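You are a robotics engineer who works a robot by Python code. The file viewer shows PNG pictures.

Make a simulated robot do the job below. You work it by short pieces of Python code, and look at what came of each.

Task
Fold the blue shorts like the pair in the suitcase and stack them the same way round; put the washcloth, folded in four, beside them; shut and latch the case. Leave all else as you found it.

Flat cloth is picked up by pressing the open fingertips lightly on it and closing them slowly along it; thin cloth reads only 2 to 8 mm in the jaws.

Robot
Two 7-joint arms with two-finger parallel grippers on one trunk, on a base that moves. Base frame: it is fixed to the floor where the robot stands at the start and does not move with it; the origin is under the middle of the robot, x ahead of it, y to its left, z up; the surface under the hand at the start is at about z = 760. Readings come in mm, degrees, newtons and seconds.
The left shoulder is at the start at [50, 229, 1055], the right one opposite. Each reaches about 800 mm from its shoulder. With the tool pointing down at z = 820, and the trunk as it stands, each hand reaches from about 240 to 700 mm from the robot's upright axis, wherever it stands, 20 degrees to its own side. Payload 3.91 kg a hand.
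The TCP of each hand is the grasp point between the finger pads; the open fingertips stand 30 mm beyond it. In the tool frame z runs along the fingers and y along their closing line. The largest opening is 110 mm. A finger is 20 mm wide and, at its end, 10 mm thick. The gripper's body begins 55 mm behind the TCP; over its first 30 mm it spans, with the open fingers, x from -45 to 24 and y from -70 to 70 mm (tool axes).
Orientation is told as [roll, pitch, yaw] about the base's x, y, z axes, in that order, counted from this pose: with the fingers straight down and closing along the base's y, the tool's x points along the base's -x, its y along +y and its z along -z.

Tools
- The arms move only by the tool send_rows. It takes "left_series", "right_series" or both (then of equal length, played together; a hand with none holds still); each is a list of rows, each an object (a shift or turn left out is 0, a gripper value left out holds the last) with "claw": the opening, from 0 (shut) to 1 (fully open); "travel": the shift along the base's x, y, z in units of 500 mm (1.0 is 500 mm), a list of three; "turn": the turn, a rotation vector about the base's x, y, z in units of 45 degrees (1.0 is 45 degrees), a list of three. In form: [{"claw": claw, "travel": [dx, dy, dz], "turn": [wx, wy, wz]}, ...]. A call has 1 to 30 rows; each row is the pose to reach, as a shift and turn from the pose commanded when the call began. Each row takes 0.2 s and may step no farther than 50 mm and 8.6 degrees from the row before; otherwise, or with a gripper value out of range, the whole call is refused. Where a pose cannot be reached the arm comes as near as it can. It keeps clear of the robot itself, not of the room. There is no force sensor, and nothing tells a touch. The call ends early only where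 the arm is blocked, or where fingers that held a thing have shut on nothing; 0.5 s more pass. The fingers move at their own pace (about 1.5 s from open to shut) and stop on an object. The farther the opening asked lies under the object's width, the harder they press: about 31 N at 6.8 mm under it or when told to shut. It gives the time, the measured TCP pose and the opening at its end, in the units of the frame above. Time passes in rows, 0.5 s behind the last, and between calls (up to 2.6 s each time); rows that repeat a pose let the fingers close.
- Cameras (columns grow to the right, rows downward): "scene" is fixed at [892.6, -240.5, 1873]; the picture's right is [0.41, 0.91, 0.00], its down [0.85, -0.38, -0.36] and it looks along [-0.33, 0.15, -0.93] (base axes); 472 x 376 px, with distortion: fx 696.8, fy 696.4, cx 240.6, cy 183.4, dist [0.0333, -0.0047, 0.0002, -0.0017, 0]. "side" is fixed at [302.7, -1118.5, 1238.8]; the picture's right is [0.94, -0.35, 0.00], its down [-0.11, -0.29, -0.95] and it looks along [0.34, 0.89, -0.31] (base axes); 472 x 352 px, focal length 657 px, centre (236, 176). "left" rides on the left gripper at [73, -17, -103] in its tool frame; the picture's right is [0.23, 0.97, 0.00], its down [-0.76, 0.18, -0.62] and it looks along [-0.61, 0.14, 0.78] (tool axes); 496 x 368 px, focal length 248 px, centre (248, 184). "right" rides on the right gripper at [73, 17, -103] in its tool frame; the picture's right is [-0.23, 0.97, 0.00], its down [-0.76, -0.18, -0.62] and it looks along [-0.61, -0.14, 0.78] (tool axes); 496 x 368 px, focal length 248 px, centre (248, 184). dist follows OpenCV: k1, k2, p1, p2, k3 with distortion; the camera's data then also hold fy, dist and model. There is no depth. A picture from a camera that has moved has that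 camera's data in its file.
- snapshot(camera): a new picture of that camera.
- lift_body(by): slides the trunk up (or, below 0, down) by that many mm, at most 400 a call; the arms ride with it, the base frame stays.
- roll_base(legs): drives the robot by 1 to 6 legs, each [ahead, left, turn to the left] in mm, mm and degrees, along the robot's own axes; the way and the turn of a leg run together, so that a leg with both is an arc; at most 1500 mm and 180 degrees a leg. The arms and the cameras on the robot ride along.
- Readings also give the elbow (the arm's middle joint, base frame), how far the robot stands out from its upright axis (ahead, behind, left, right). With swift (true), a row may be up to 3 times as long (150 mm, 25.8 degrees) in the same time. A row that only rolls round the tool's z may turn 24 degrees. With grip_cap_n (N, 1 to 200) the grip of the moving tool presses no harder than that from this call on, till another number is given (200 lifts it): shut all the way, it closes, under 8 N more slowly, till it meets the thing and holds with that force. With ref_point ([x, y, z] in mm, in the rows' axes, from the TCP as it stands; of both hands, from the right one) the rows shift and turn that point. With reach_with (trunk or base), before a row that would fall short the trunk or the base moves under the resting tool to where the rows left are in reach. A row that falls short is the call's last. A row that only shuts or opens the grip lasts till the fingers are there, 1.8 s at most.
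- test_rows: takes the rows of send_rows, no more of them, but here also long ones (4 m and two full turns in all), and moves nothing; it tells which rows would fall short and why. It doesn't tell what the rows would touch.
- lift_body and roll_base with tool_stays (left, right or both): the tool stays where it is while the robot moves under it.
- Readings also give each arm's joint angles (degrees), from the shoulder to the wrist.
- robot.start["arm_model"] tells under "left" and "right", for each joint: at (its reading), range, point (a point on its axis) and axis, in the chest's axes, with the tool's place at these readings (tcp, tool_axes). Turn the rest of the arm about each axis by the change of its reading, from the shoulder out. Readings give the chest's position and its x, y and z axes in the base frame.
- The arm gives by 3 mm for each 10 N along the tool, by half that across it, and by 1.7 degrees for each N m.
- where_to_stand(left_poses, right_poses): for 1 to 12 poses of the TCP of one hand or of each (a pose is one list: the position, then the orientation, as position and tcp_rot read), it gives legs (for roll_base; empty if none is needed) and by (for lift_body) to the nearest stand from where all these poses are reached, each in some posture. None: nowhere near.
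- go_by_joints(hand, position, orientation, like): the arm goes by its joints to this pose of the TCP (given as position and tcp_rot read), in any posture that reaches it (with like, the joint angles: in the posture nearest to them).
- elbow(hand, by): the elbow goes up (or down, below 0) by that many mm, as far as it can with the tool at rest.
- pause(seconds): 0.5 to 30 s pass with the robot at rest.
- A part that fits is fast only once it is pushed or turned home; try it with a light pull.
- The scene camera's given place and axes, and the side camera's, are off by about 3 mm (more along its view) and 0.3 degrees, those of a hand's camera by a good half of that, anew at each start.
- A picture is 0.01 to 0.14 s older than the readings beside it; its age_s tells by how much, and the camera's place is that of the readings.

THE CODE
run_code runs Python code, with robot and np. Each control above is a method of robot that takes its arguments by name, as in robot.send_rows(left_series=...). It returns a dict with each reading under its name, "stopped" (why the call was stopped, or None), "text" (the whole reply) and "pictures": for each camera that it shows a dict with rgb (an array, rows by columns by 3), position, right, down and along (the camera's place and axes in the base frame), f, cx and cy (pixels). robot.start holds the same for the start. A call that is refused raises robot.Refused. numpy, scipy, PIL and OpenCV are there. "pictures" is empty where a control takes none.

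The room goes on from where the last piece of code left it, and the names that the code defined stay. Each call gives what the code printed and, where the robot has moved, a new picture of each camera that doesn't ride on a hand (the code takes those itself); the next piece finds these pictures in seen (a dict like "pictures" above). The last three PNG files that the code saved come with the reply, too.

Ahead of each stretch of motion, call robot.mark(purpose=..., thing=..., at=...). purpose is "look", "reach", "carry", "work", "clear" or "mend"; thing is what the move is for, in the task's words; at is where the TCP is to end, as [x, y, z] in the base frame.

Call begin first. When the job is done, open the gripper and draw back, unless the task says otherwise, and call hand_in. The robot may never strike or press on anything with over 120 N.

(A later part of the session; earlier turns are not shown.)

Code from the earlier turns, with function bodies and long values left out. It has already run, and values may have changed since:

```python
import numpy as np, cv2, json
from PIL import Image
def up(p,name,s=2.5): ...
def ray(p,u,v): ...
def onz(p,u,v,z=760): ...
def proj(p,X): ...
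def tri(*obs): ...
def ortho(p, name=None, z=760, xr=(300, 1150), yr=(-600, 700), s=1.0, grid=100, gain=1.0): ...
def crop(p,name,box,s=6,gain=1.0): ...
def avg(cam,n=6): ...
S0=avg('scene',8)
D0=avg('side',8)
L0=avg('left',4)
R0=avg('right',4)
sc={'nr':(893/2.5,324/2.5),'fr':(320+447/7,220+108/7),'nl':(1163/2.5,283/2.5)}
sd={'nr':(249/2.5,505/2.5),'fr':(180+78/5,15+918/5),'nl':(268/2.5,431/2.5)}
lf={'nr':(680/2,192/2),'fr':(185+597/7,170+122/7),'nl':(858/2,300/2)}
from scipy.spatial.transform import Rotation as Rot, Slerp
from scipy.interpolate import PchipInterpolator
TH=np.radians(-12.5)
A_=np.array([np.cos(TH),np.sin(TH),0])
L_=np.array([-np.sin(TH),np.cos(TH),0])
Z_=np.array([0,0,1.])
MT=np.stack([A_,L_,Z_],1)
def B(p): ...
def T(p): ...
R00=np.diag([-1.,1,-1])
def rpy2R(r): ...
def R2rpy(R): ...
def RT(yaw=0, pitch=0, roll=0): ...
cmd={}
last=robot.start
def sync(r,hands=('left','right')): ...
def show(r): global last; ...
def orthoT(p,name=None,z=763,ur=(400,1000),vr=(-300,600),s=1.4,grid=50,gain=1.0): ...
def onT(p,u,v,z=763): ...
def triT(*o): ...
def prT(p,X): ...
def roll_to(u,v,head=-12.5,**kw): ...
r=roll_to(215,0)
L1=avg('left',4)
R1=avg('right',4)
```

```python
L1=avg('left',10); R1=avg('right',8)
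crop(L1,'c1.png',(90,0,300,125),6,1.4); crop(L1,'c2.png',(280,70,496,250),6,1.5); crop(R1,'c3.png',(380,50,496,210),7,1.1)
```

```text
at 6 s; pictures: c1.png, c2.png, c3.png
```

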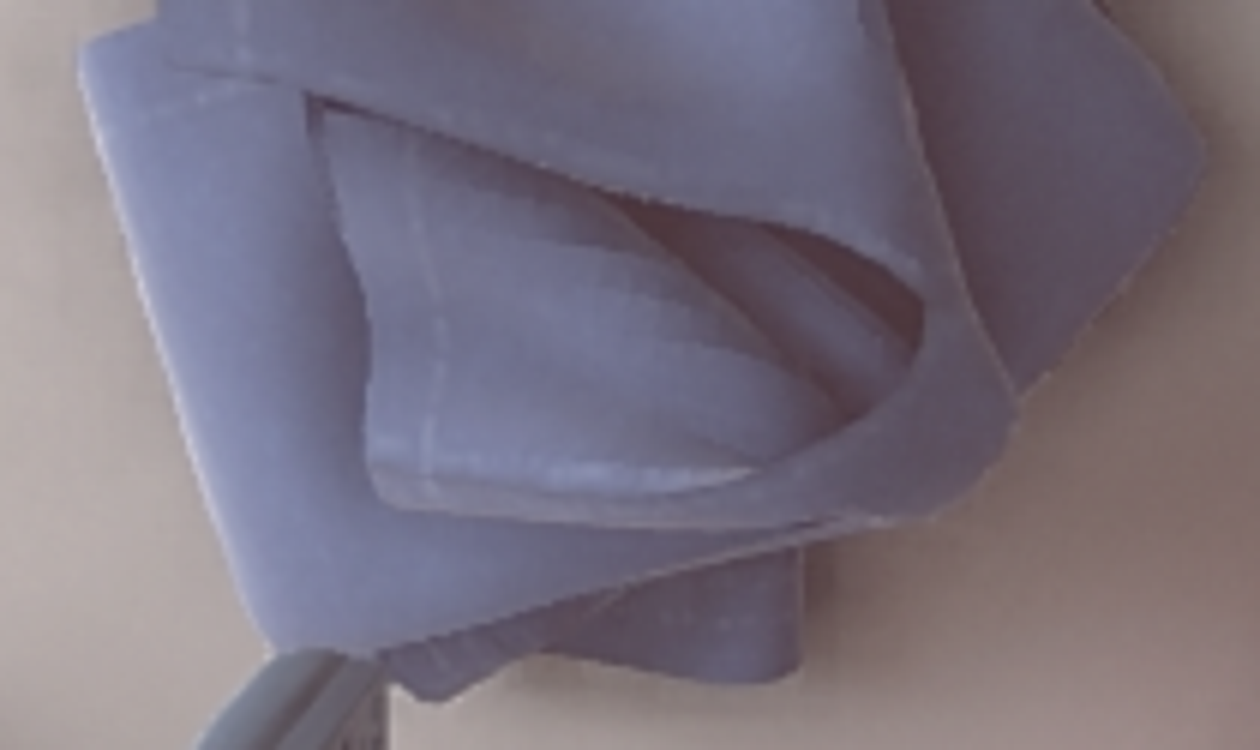

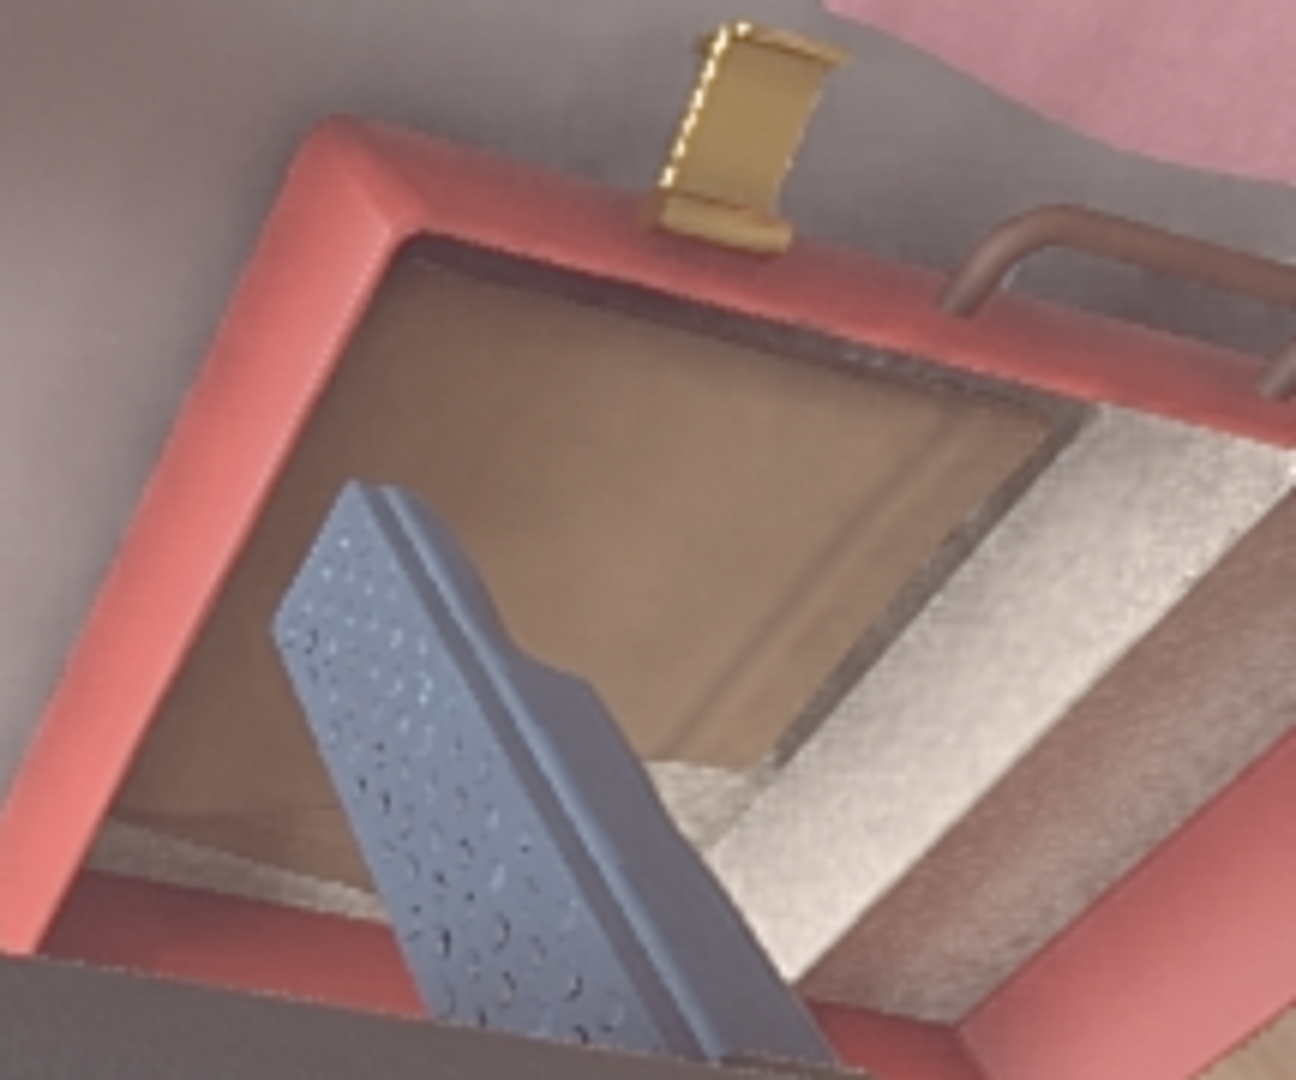

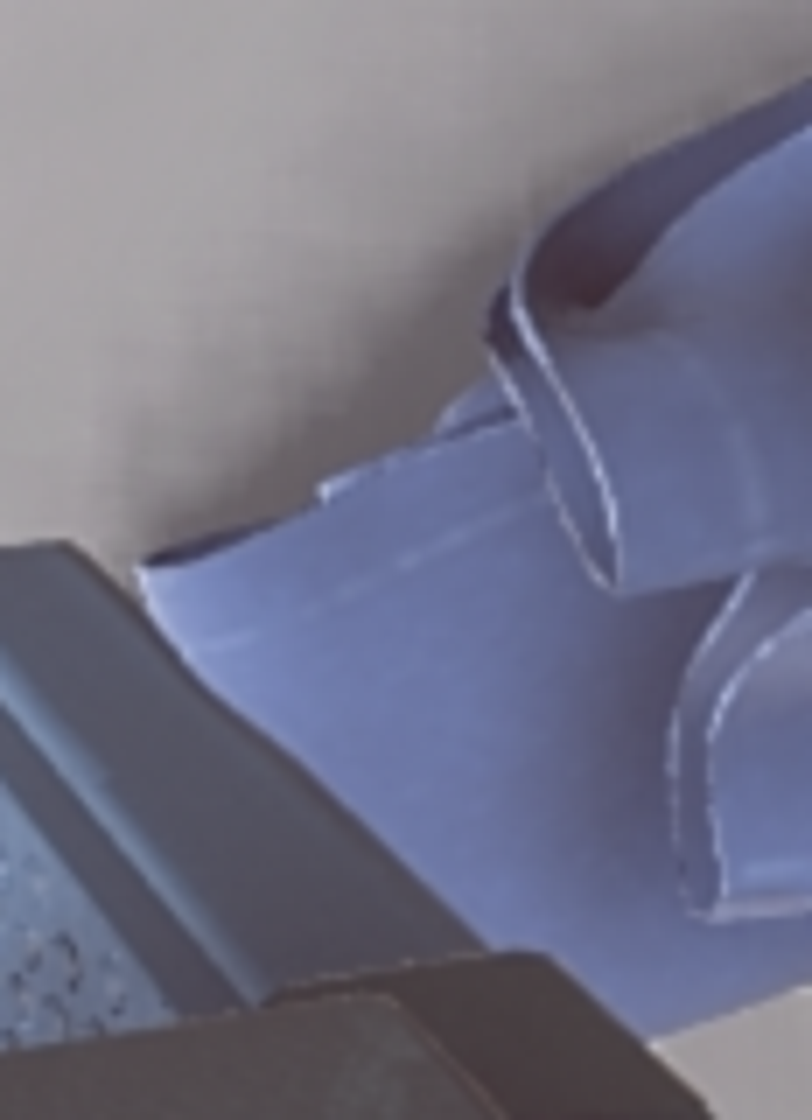

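```python
def cp(box,s): return lambda u,v:(box[0]+u/s-.5,box[1]+v/s-.5)
s_=cp((125,220),7); d_=cp((165,195),8); r_=cp((380,50),7); l_=cp((90,0),6); l0_=cp((10,85),7)
print('B all',triT((S0,*s_(108,550)),(D0,*d_(595,742)),(R1,*r_(140,568)),(L1,*l_(80,50)),(L0,*l0_(78,205))))
print('B hands',triT((R1,*r_(140,568)),(L1,*l_(80,50)),(L0,*l0_(78,205))))
print('B LL',triT((L1,*l_(80,50)),(L0,*l0_(78,205))))
print('B SD',triT((S0,*s_(108,550)),(D0,*d_(595,742))))
print('B RS',triT((S0,*s_(108,550)),(R1,*r_(140,568))))
print('A',triT((S0,*s_(450,700)),(D0,*d_(800,350)),(R1,*r_(705,918)),(L1,*l_(385,505))))
print("A'",triT((S0,*s_(240,425)),(D0,*d_(492,415)),(R1,*r_(612,592)),(L1,*l_(165,65))))
print('small',triT((D0,*d_(485,645)),(R1,*r_(322,490))),[onT(R1,*r_(322,490),z) for z in (765,775,785)])
print('seam bend',triT((S0,*s_(365,950)),(D0,*d_(1050,465)),(L1,*l_(280,660))))
print('far corner',triT((S0,*s_(470,1010)),(D0,*d_(1095,520)),(L1,*l_(435,700))))
print('crotch',triT((S0,*s_(850,380)),(L1,*l_(922,320))))
print('near apex',triT((S0,*s_(650,100)),(D0,*d_(105,420)),(L0,*l0_(750,133))))
print('left',triT((S0,*s_(1030,215)),(L1,*l_(1205,155)),(L0,*l0_(1145,445))))
# table height by the left camera from two places
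print('cloth corner',triT((L1,837/2-.5,143/2-.5),(L0,185+597/7-.5,170+122/7-.5)))
l2_=cp((280,70),6); l3_=cp((185,170),7)
print('case bot',triT((L1,*l2_(325,115)),(L0,*l3_(185,133))))
print('case top',triT((L1,*l2_(398,232)),(L0,*l3_(148,313))))
orthoT(S0,'o1.png',z=785,ur=(500,950),vr=(-250,450),s=1.8,gain=1.4)
orthoT(L1,'o2.png',z=785,ur=(600,1000),vr=(-200,600),s=1.6,gain=1.4)
```

```text
B all (array([ 666.8, -146.1,  770.7]), [6.6, 2.1, 1.6, 3.0, 3.0])
B hands (array([ 666.9, -143.6,  770.4]), [0.9, 1.4, 0.9])
B LL (array([ 665. , -141.3,  773.9]), [0.4, 0.4])
B SD (array([ 666.7, -152.3,  774.5]), [1.4, 1.4])
B RS (array([ 664.5, -149.9,  777.3]), [2.3, 2.3])
A (array([721.6, -75.4, 816.3]), [5.1, 1.1, 1.0, 4.1])
A' (array([ 654.7, -110.5,  821.2]), [4.6, 1.7, 1.4, 4.0])
small (array([ 651.2, -127. ,  783.3]), [0.8, 0.8]) [array([ 663.1, -114.6,  765. ]), array([ 657.1, -121.1,  775. ]), array([ 651.1, -127.6,  785. ])]
seam bend (array([ 767.7, -103. ,  800.7]), [5.0, 1.8, 4.5])
far corner (array([782.1, -79.7, 776. ]), [9.5, 1.7, 8.9])
crotch (array([666.6,  22.6, 799.5]), [3.4, 3.4])
near apex (array([585. , -12.3, 780.9]), [2.1, 1.5, 2.2])
left (array([628.8,  74.5, 765.4]), [4.1, 1.8, 2.4])
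cloth corner (array([638.4, 266.6, 755.4]), [1.3, 1.3])
case bot (array([688.9, 164.8, 757.4]), [0.4, 0.4])
case top (array([692.9, 164.9, 822.1]), [0.8, 0.8])
at 6 s; pictures: o1.png, o2.png
```

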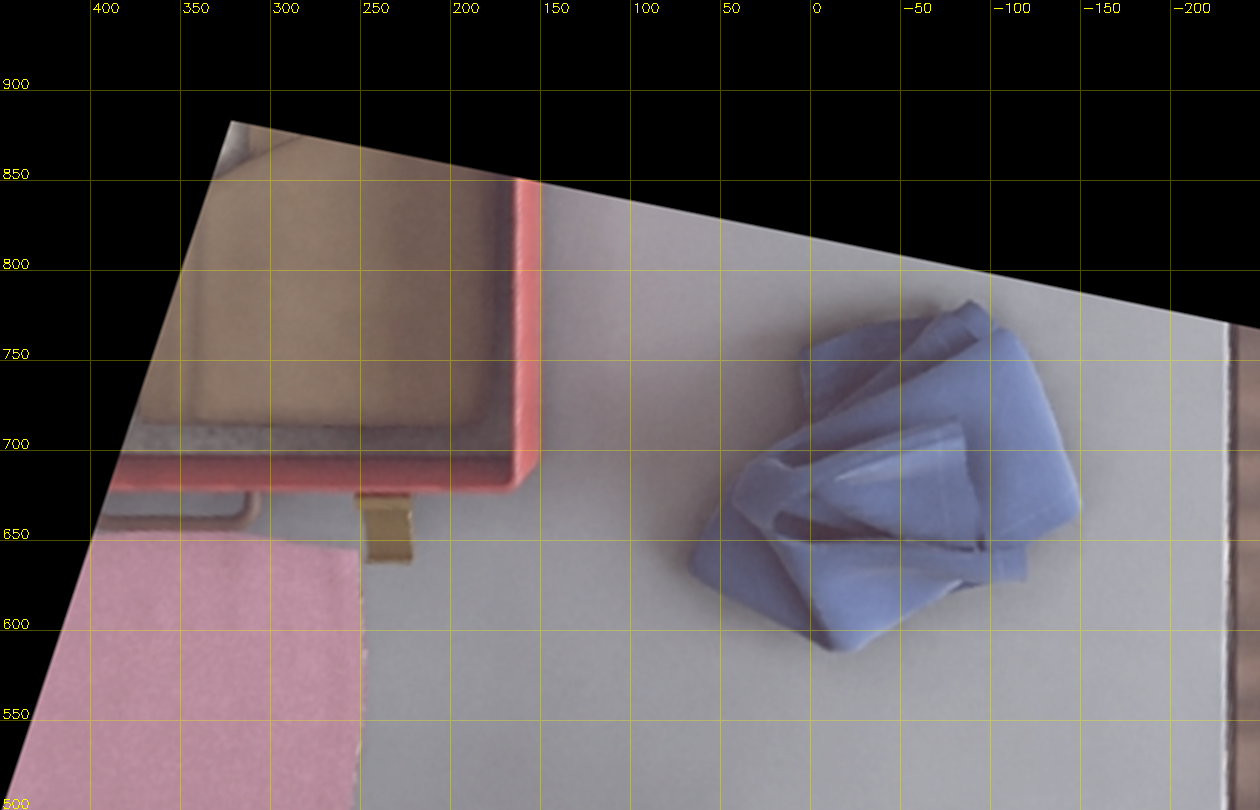

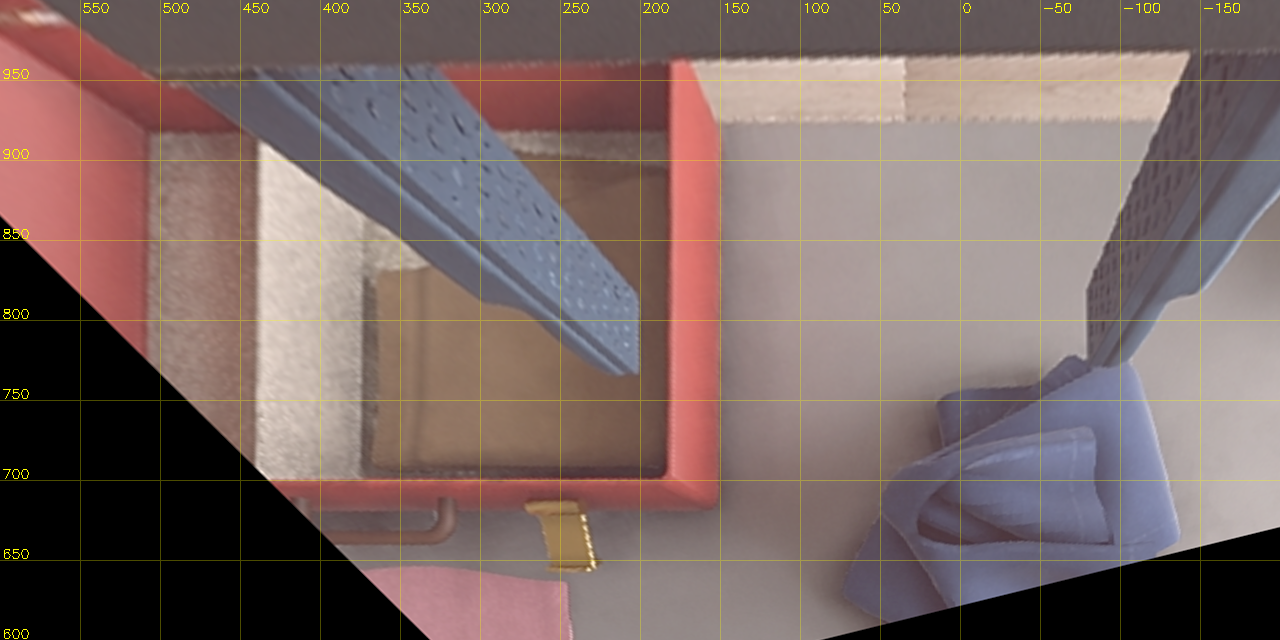

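```python
def W(p=None,R=None,g=None): return dict(p=p,R=R,g=g)
def plan(left=None,right=None,v=40,w=7.5,gv=0.25,ramp=1.5,hold=0,nmin=1,lim=(49,8.5),linear=False):
    H={h:x for h,x in (('left',left),('right',right)) if x}
    K=max(len(x) for x in H.values()); D={}
    for h,x in H.items():
        x=list(x)+[W()]*(K-len(x)); ps=[cmd[h][0]]; Rs=[cmd[h][1]]; gs=[cmd[h][2]]
        for q in x:
            ps.append(B(q['p']) if q['p'] is not None else ps[-1]); Rs.append(q['R'] if q['R'] is not None else Rs[-1]); gs.append(q['g'] if q['g'] is not None else gs[-1])
        D[h]=(np.array(ps),Rot.from_matrix(np.array(Rs)),np.array(gs,float))
    vs=np.broadcast_to(v,(K,)); c=np.zeros(K)+1e-3
    for h,(ps,Rs,gs) in D.items():
        c=np.maximum(c,np.linalg.norm(np.diff(ps,axis=0),axis=1)/vs); c=np.maximum(c,np.degrees((Rs[1:]*Rs[:-1].inv()).magnitude())/w); c=np.maximum(c,np.abs(np.diff(gs))/gv)
    s=np.r_[0,np.cumsum(c)]; n=max(nmin,int(np.ceil(s[-1]+ramp*0.99-0.3)))
    while True:
        tt=np.linspace(0,n,400); rp=max(min(ramp,n/2),1e-3); vel=np.minimum(1,np.minimum(tt,n-tt)/rp+1e-6); S=np.r_[0,np.cumsum((vel[1:]+vel[:-1])/2)]; S=S/S[-1]*s[-1]
        si=np.clip(np.interp(np.arange(n+1),tt,S),0,s[-1]); out={}; ok=True
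        for h,(ps,Rs,gs) in D.items():
            pt=ps@MT
            pp=(np.stack([np.interp(si,s,pt[:,i]) for i in range(3)],1) if linear else PchipInterpolator(s,pt)(si))@MT.T
            rr=Slerp(s,Rs)(si); gg=np.interp(si,s,gs)
            if np.linalg.norm(np.diff(pp,axis=0),axis=1).max()>lim[0] or np.degrees((rr[1:]*rr[:-1].inv()).magnitude()).max()>lim[1]: ok=False
            out[h]=[(pp[i],rr[i].as_matrix(),float(np.clip(gg[i],0,1))) for i in range(1,n+1)]; out[h]+=[out[h][-1]]*hold
        if ok: return out
        n+=1
def torows(seq,h):
    p0,R0_,g0=cmd[h]
    return [{'claw':round(g,4),'travel':((p-p0)/500).round(5).tolist(),'turn':(np.degrees(Rot.from_matrix(R@R0_.T).as_rotvec())/45).round(5).tolist()} for p,R,g in seq]
def test(pl):
    n=len(next(iter(pl.values()))); idx=np.unique(np.linspace(0,n-1,min(n,30)).round().astype(int))
    r=robot.test_rows(**{h+'_series':torows([x[i] for i in idx],h) for h,x in pl.items()}); print('rows',n,r['text']); return r
def run(pl,quiet=False,**kw):
    n=len(next(iter(pl.values()))); m=int(np.ceil(n/30)); bs=np.linspace(0,n,m+1).round().astype(int)
    for a,b in zip(bs[:-1],bs[1:]):
        r=robot.send_rows(**{h+'_series':torows(x[a:b],h) for h,x in pl.items()},**kw)
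        for h,x in pl.items(): cmd[h]=list(x[b-1])
        if r['stopped']:
            print('STOPPED',r['text']); sync(r,tuple(pl.keys())); break
    global last; last=r
    if not quiet: show(r)
    return r
def go(left=None,right=None,kw={},**k): return run(plan(left,right,**k),**kw)
def mark(purpose,thing,p): robot.mark(purpose=purpose,thing=thing,at=B(p).round().tolist())
pl=plan(left=[W([640,120,1000],RT(15))],right=[W([625,-150,895],RT(-30),0.6)])
test(pl)
mark('reach','blue shorts',[625,-150,895])
r=run(pl)
L2=avg('left',6); R2=avg('right',6); up(L2,'l.png',2.5); up(R2,'r.png',2.5)
```

```text
rows 6 every row is in reach
t=7.8 stop=None base=[205.4, -45.1, -12.2] (T [210.   0.]) chestz=1056
 left T=[ 640.3  119.8 1000.2] err=[ 0.3 -0.2  0.2] rpyT=[ 0.  -0.2 15. ] w=109.8 q=[112, 33, -94, 100, -70, 95, -98] elbT=[ 505.  387. 1158.]
 right T=[ 625.2 -149.8  894.6] err=[ 0.2  0.2 -0.4] rpyT=[ -0.1   0.  -30.2] w=65.7 q=[94, 43, -89, 112, -86, 92, -81] elbT=[ 500. -423. 1072.]
at 8 s; pictures: scene, side, l.png, r.png
```

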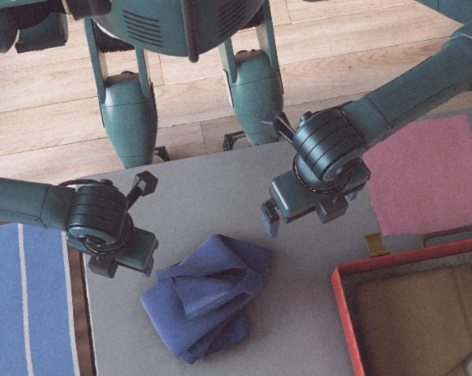

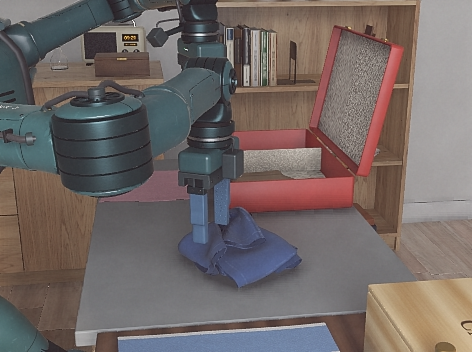

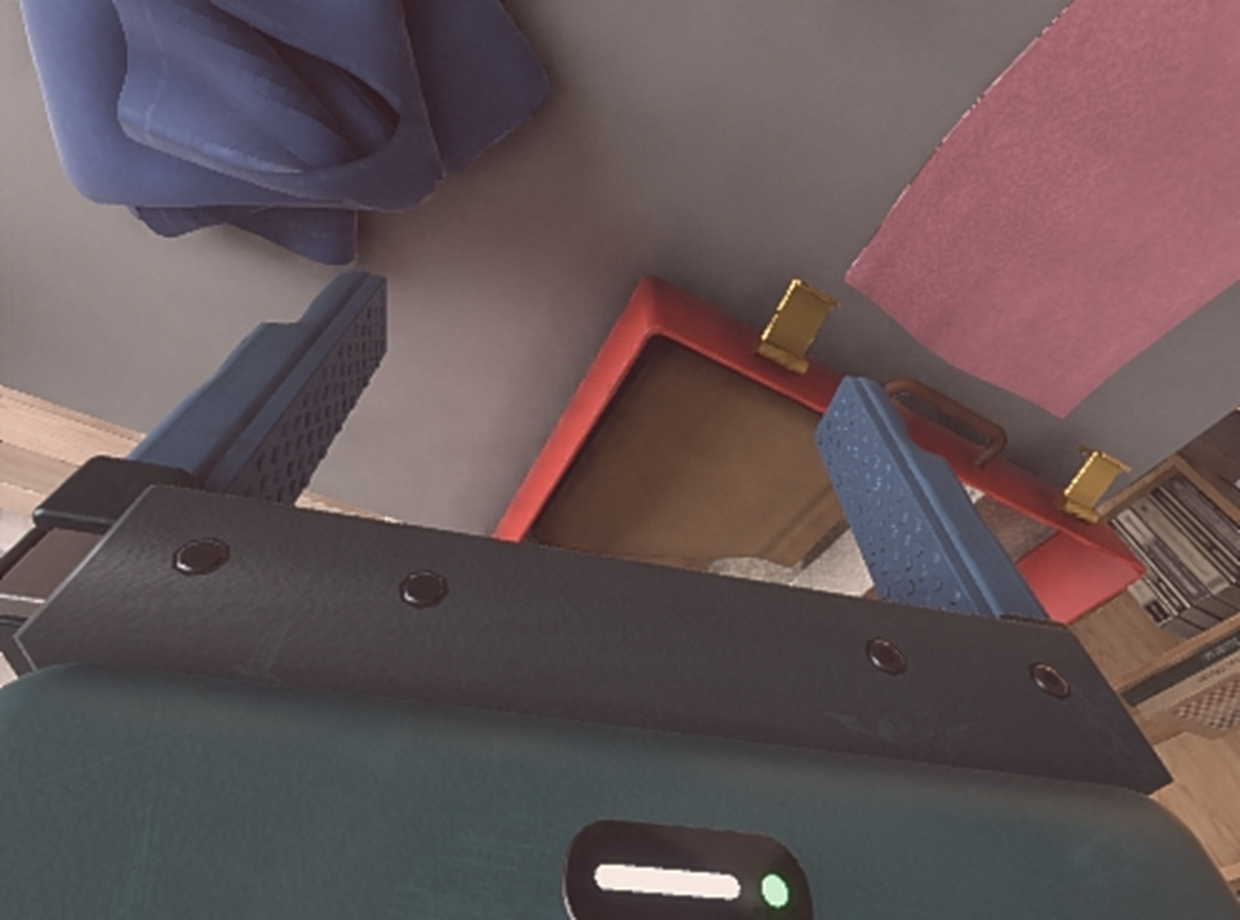

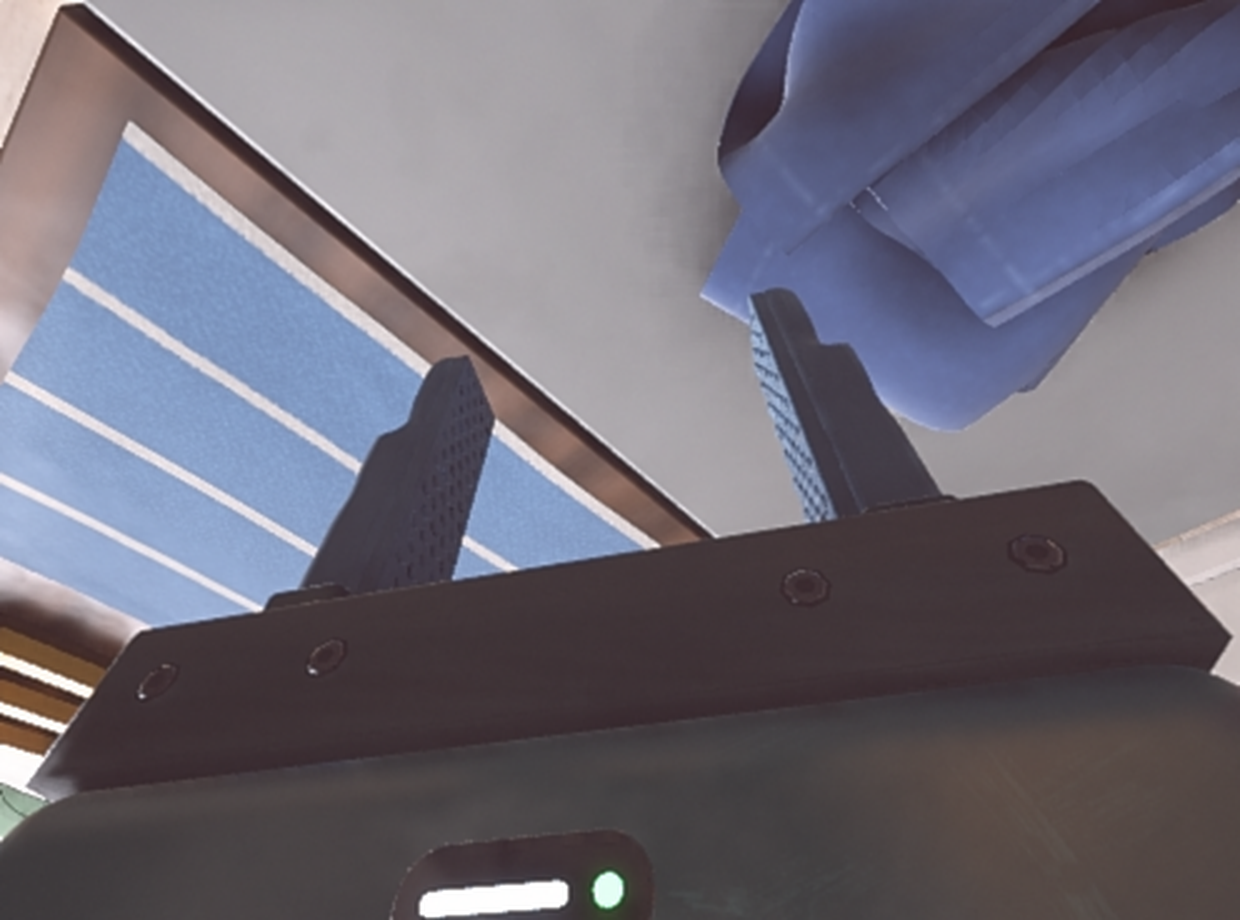

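```python
f=lambda u,v,s=2.5:(u/s-.5,v/s-.5)
print('B',triT((R1,*r_(140,568)),(R2,*f(700,295))))
print('A',triT((R1,*r_(705,918)),(R2,*f(992,326))))
print('bend',triT((R2,*f(958,431)),(L1,*l_(280,660)),(L2,*f(85,200))))
print('cloth corner',triT((L1,837/2-.5,143/2-.5),(L0,185+597/7-.5,170+122/7-.5),(L2,*f(844,277))),triT((L0,185+597/7-.5,170+122/7-.5),(L2,*f(844,277))))
print('case bot',triT((L1,*l2_(325,115)),(L0,*l3_(185,133)),(L2,*f(646,277))))
print('case top',triT((L1,*l2_(398,232)),(L0,*l3_(148,313)),(L2,*f(653,330))))
print('side cloth corner', triT((R0,*f(447,277,2)),(R2,*f(129,121))), triT((R0,*f(447,277,2)),(R2,*f(129,121)),(S0,*f(162,529))))
print('table edge',[onT(R2,*f(a,b),z) for a,b in [(90,3),(718,537)] for z in (755,760,765)],[onT(R1,*f(a,b,2),z) for a,b in [(638,3),(650,415)] for z in (755,760,765)],[onT(R0,*f(484,170,2),z) for z in (755,760,765)],[onT(L1,*f(75,3,2),z) for z in (755,760,765)])
orthoT(R2,'o1.png',z=775,ur=(560,820),vr=(-260,40),s=3.5,gain=1.3,grid=20)
crop(R2,'c1.png',(270,0,420,150),7,1.3)
```

```text
B (array([ 664.6, -144.8,  771.7]), [1.9, 1.9])
A (array([720. , -73.9, 814.7]), [1.8, 1.8])
bend (array([ 772.8, -100.5,  791.8]), [0.5, 1.1, 0.8])
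cloth corner (array([638.2, 266. , 755.5]), [1.7, 0.9, 0.9]) (array([638.2, 265.6, 754.5]), [0.1, 0.1])
case bot (array([690.1, 164.7, 756.6]), [1.3, 0.8, 1.8])
case top (array([692.2, 164.9, 822.5]), [0.9, 0.9, 0.9])
side cloth corner (array([ 487.3, -247.1,  766. ]), [1.7, 1.7]) (array([ 488.9, -250.8,  762.3]), [2.4, 4.6, 5.4])
table edge [array([ 461.5, -226.7,  755. ]), array([ 463.7, -224. ,  760. ]), array([ 466. , -221.4,  765. ]), array([ 786.6, -229.1,  755. ]), array([ 782.2, -226.4,  760. ]), array([ 777.8, -223.7,  765. ])] [array([ 528.4, -224.9,  755. ]), array([ 528., -226.,  760.]), array([ 527.5, -227.1,  765. ]), array([ 786., -228.,  755.]), array([ 780.8, -229.1,  760. ]), array([ 775.6, -230.1,  765. ])] [array([ 431.3, -225.4,  755. ]), array([ 429.8, -225.2,  760. ]), array([ 428.3, -225.1,  765. ])] [array([ 679.9, -226.7,  755. ]), array([ 678.9, -223.4,  760. ]), array([ 678. , -220.1,  765. ])]
at 8 s; pictures: o1.png, c1.png
```

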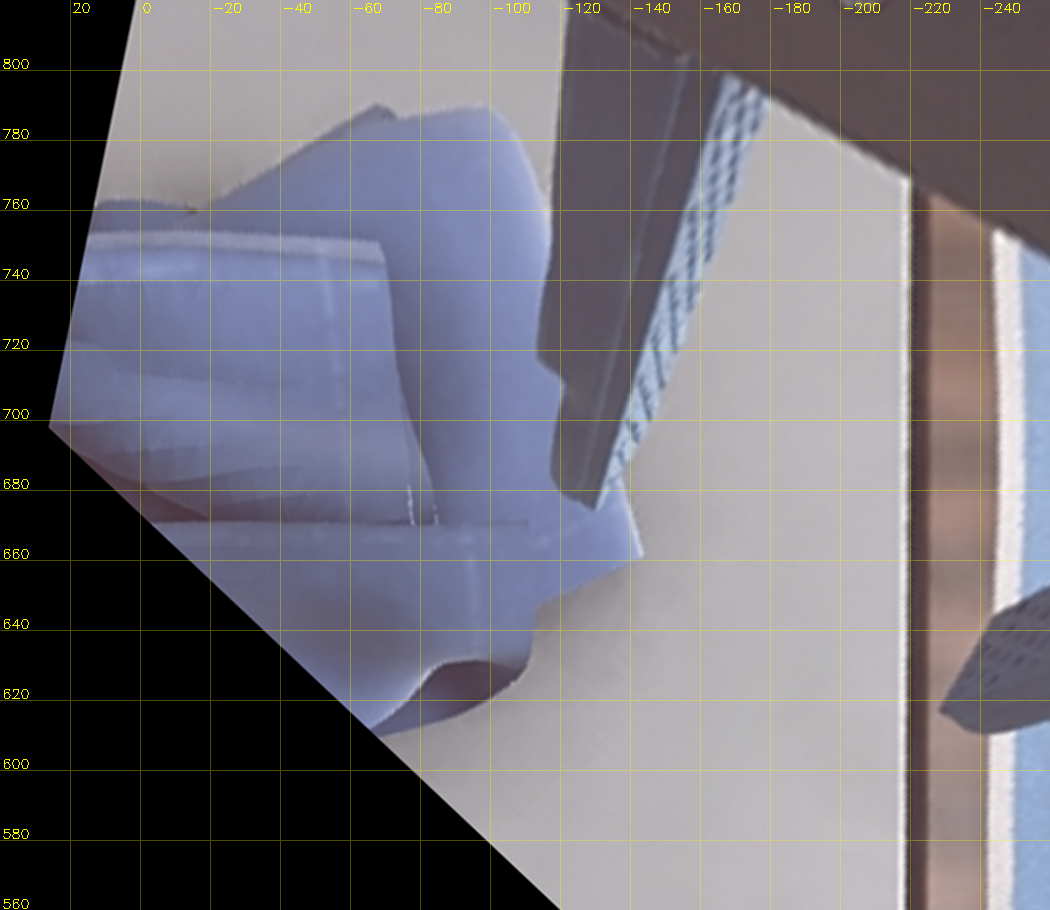

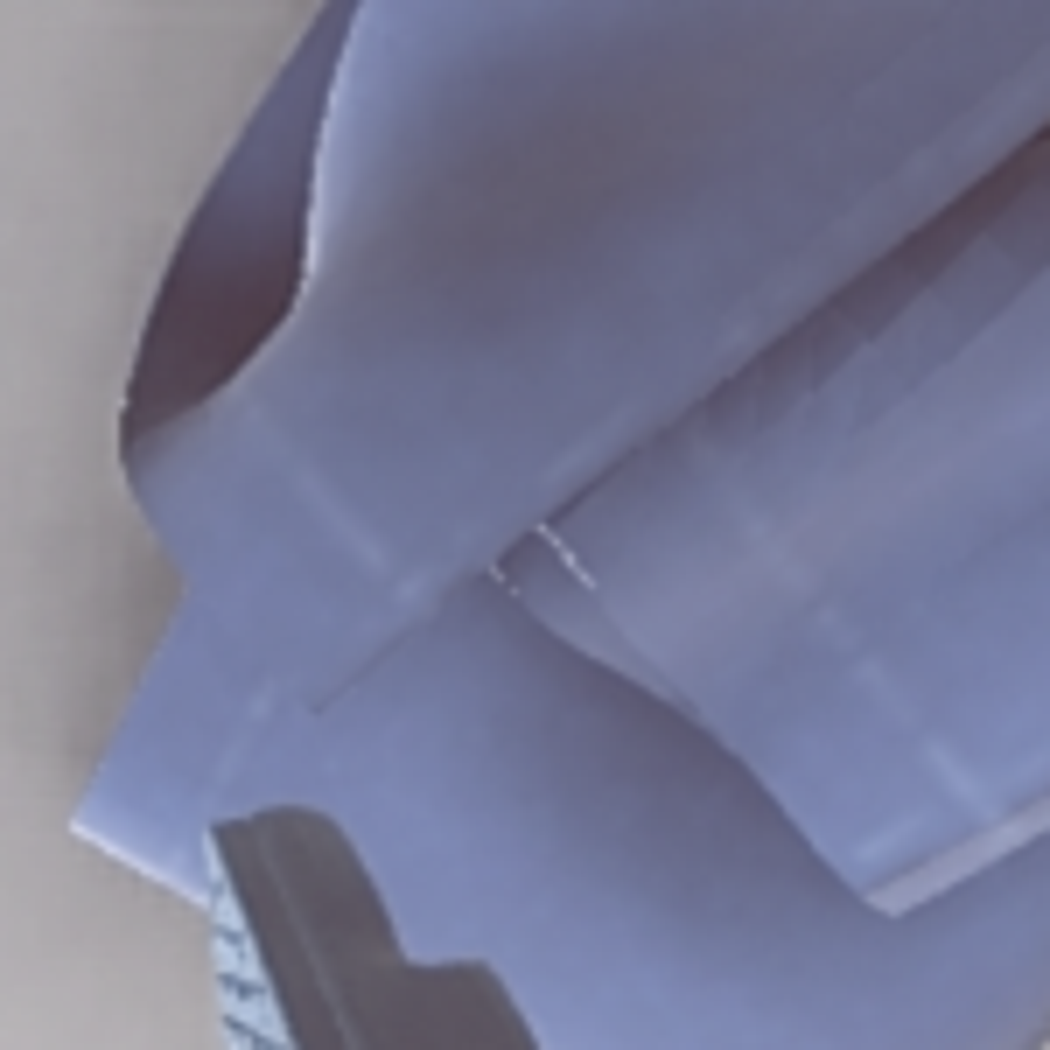

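```python
ZT=756
mark('reach','blue shorts',[668,-131,785])
r=go(right=[W([666,-134,858],RT(-68),0.6),W([668,-131,800]),W([668,-131,785])],v=[40,35,12])
R3=avg('right',3); up(R3,'r.png',2)
```

```text
t=10.1 stop=None base=[205.3, -45.1, -12.2] (T [210.   0.]) chestz=1056
 left T=[ 639.   119.6 1000.7] err=[-1.  -0.4  0.7] rpyT=[ 0.  -0.2 15. ] w=109.8 q=[112, 33, -94, 100, -70, 95, -98] elbT=[ 505.  387. 1158.]
 right T=[ 668.6 -130.5  794.9] err=[0.6 0.5 9.9] rpyT=[  1.7   0.1 -68.1] w=65.0 q=[83, 37, -94, 100, -98, 82, -47] elbT=[ 519. -394. 1023.]
at 10 s; pictures: scene, side, r.png
```

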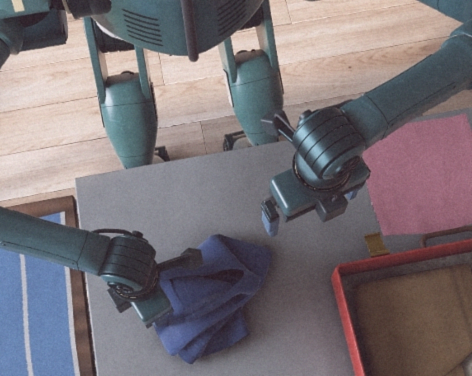

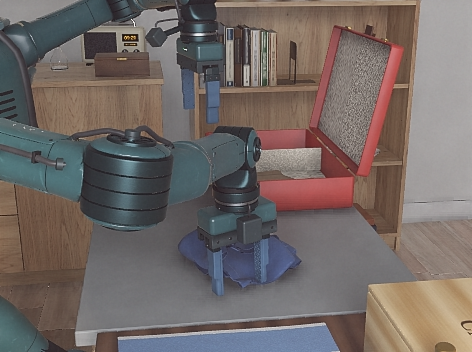

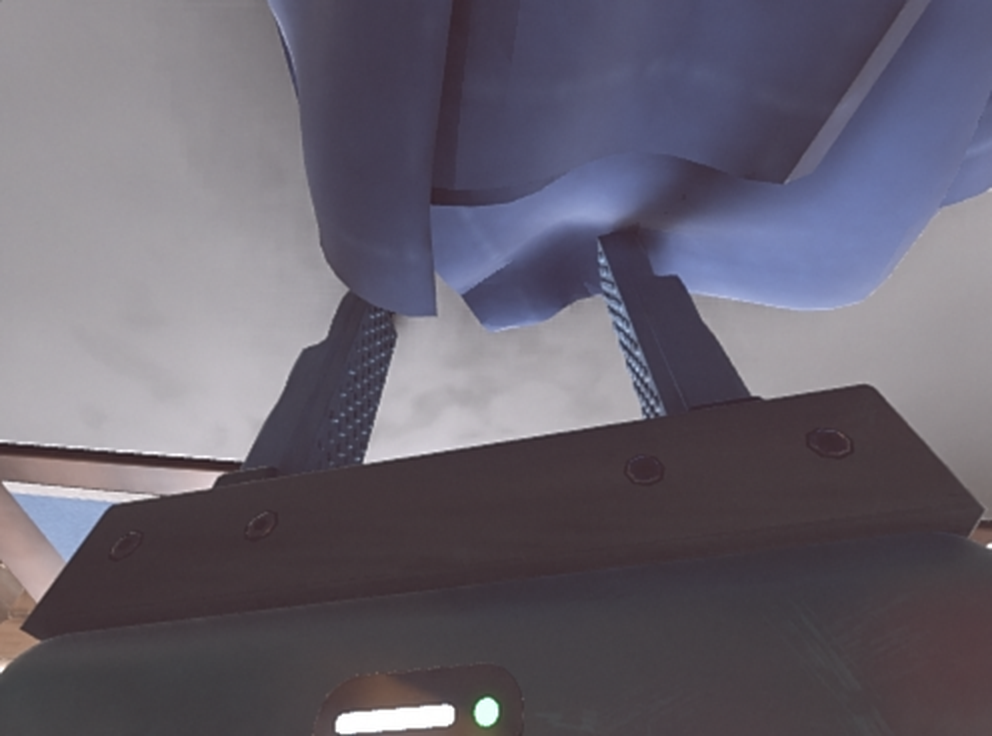

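```python
mark('work','blue shorts',[668,-131,792])
r=go(right=[W([668,-131,792],g=0.52),W(g=0.0)],gv=0.07,v=5,hold=2,ramp=1)
R3=avg('right',3); up(R3,'r.png',2)
```

```text
t=18.7 stop=None base=[205.4, -45.1, -12.2] (T [210.   0.]) chestz=1055
 left T=[ 639.9  119.9 1000.6] err=[-0.1 -0.1  0.6] rpyT=[ 0.  -0.2 15. ] w=109.8 q=[112, 33, -94, 100, -70, 95, -98] elbT=[ 505.  387. 1158.]
 right T=[ 668.9 -130.1  795.6] err=[0.9 0.9 3.6] rpyT=[  0.4   0.1 -68.2] w=4.2 q=[85, 36, -96, 99, -96, 82, -47] elbT=[ 523. -390. 1029.]
at 19 s; pictures: scene, side, r.png
```

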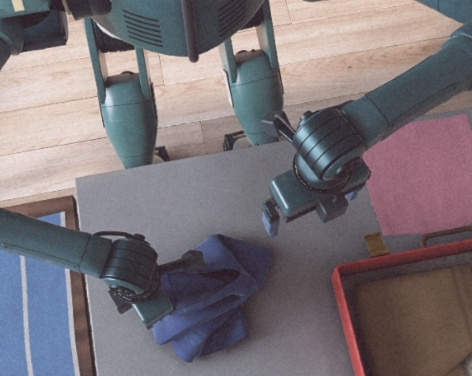

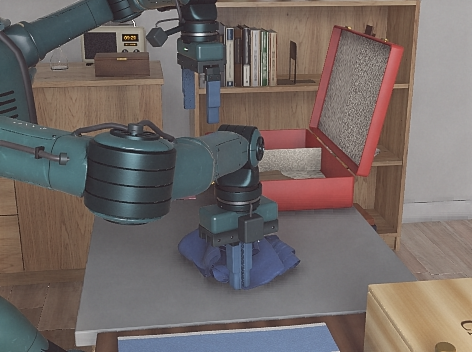

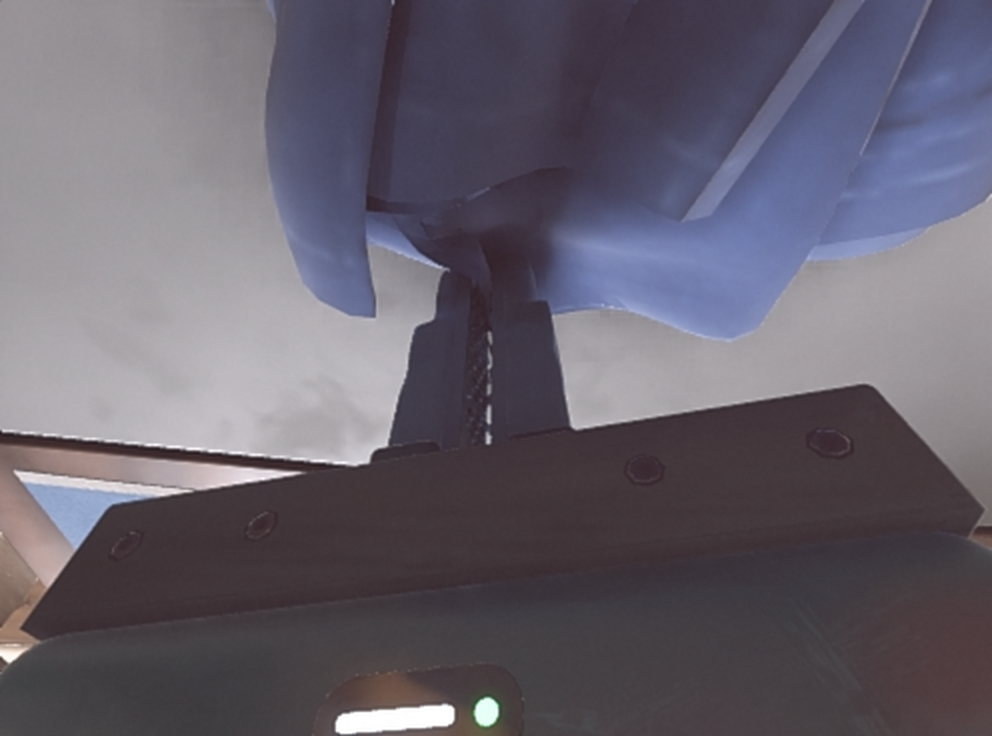

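```python
mark('work','blue shorts',[690,-140,1020])
r=go(right=[W([670,-135,840]),W([690,-140,1020])],v=[20,35])
def views(l=True,r=True,n=3):
    global Sx,Dx,Lx,Rx
    Sx=avg('scene',n); Dx=avg('side',n); Lx=avg('left',n); Rx=avg('right',n)
def gam(a,g): return np.clip(255*(a/255.)**(1/g),0,255).astype(np.uint8)
def upg(p,name,s=2.5,g=1.3):
    im=Image.fromarray(gam(p['rgb'],g)); im=im.resize((int(im.width*s),int(im.height*s)),Image.BICUBIC); im.save(name)
views(); upg(Sx,'s.png'); upg(Dx,'d.png'); upg(Lx,'l.png',2)
```

```text
t=21.1 stop=None base=[205.4, -45.1, -12.2] (T [210.   0.]) chestz=1056
 left T=[ 640.4  119.7 1000.5] err=[ 0.4 -0.3  0.5] rpyT=[ 0.1 -0.1 15. ] w=109.8 q=[112, 33, -94, 100, -70, 95, -98] elbT=[ 505.  387. 1158.]
 right T=[ 690.2 -140.2 1020.4] err=[ 0.2 -0.2  0.4] rpyT=[  0.   0. -68.] w=3.4 q=[107, 33, -86, 88, -76, 104, -54] elbT=[ 520. -377. 1135.]
at 23 s; pictures: scene, side, s.png, d.png, l.png
```

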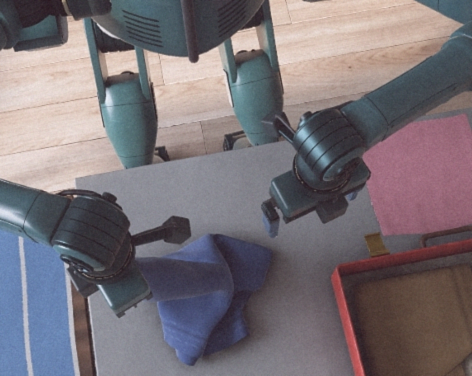

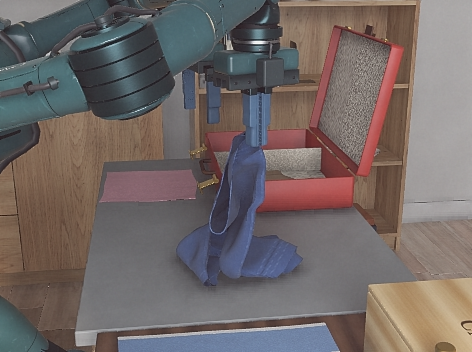

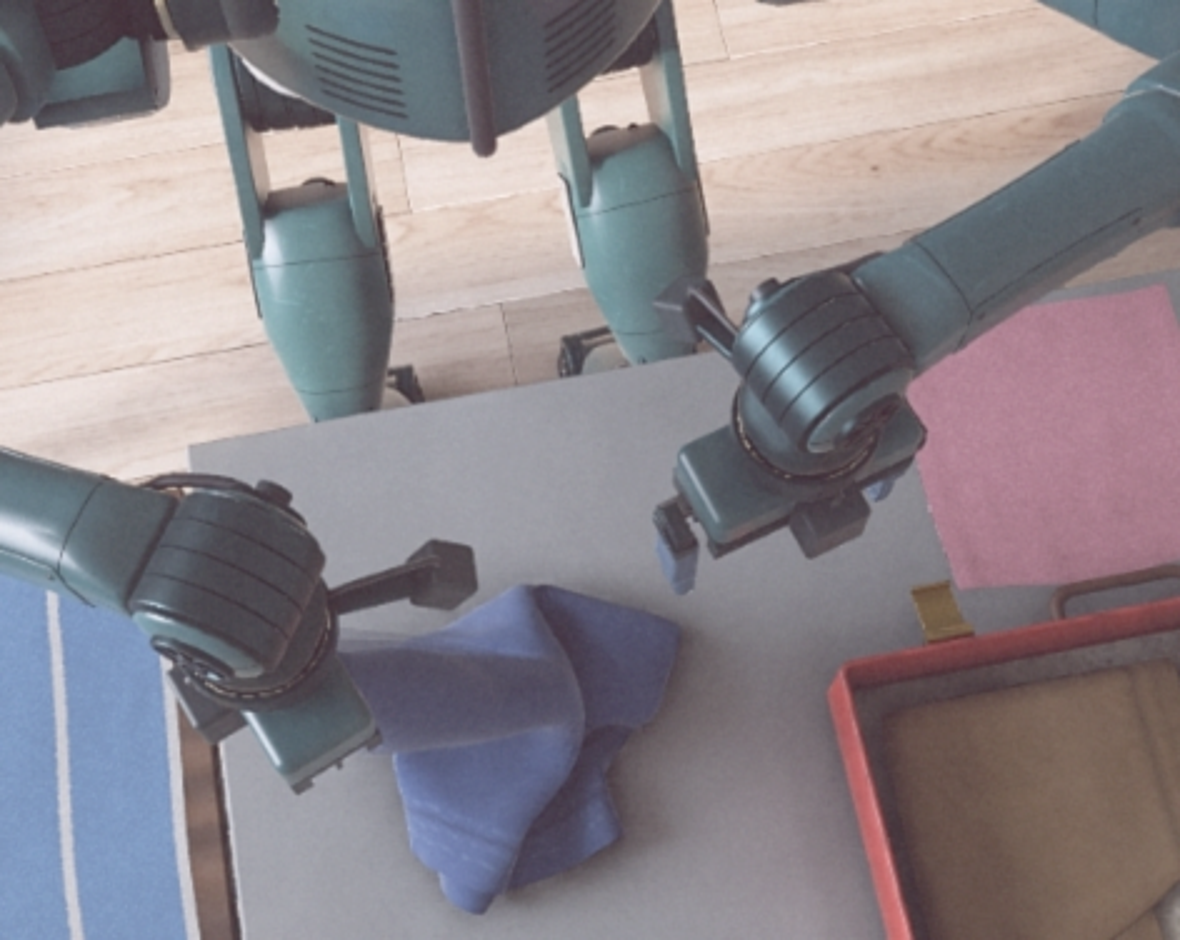

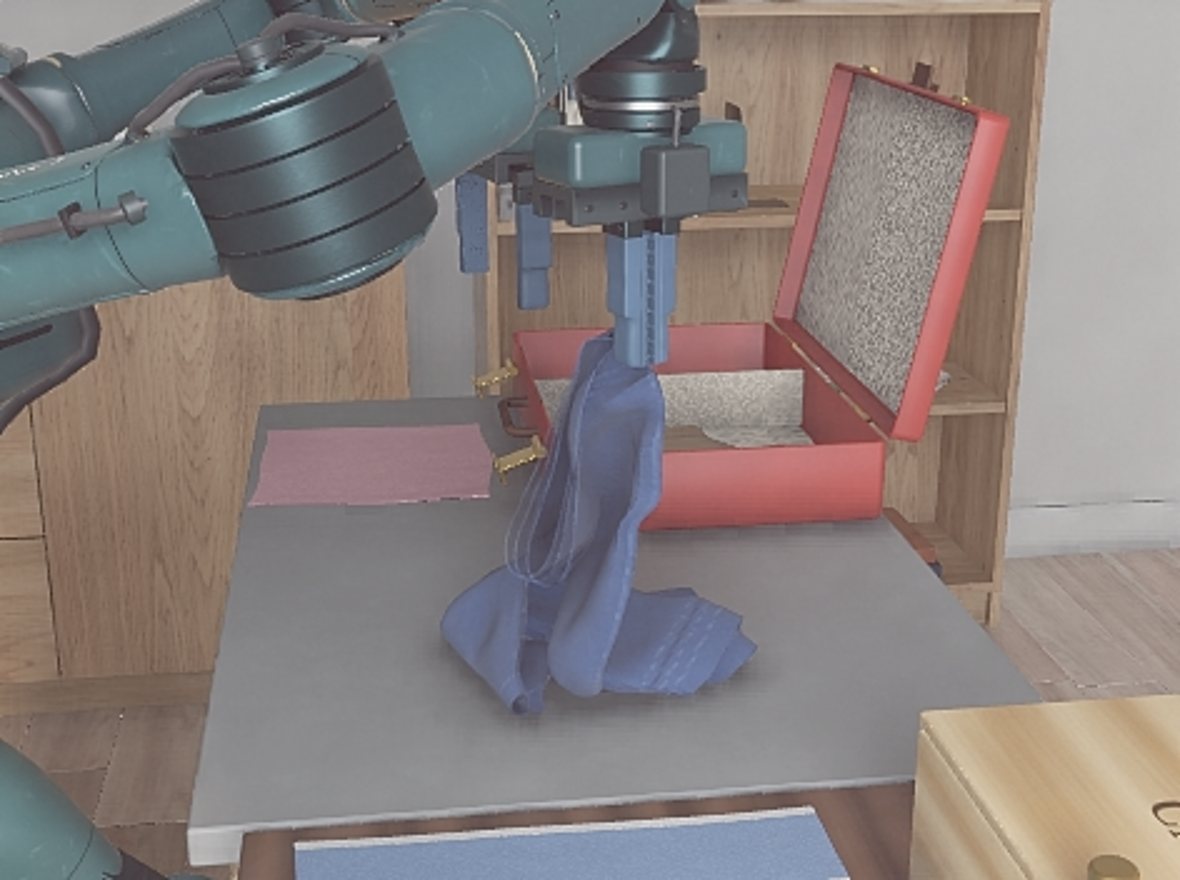

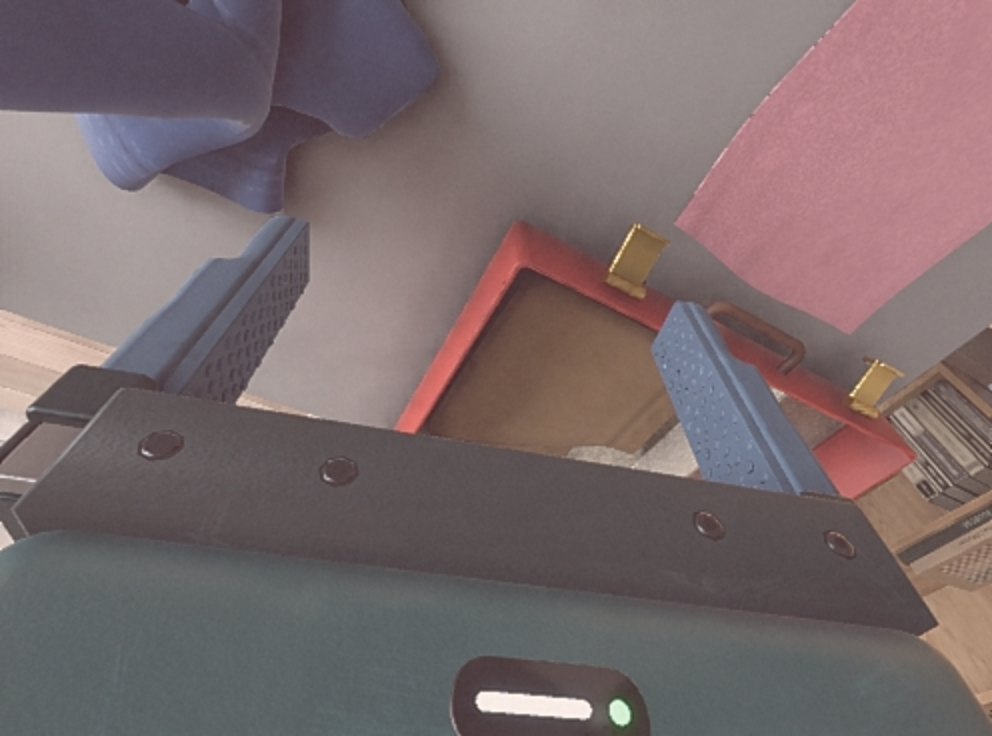

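```python
views(n=8); upg(Rx,'r.png',2.5,1.4); crop(Dx,'c2.png',(165,120,315,300),6,1.3); crop(Sx,'c1.png',(125,220,290,376),7,1.6)
```

```text
at 23 s; pictures: r.png, c2.png, c1.png
```

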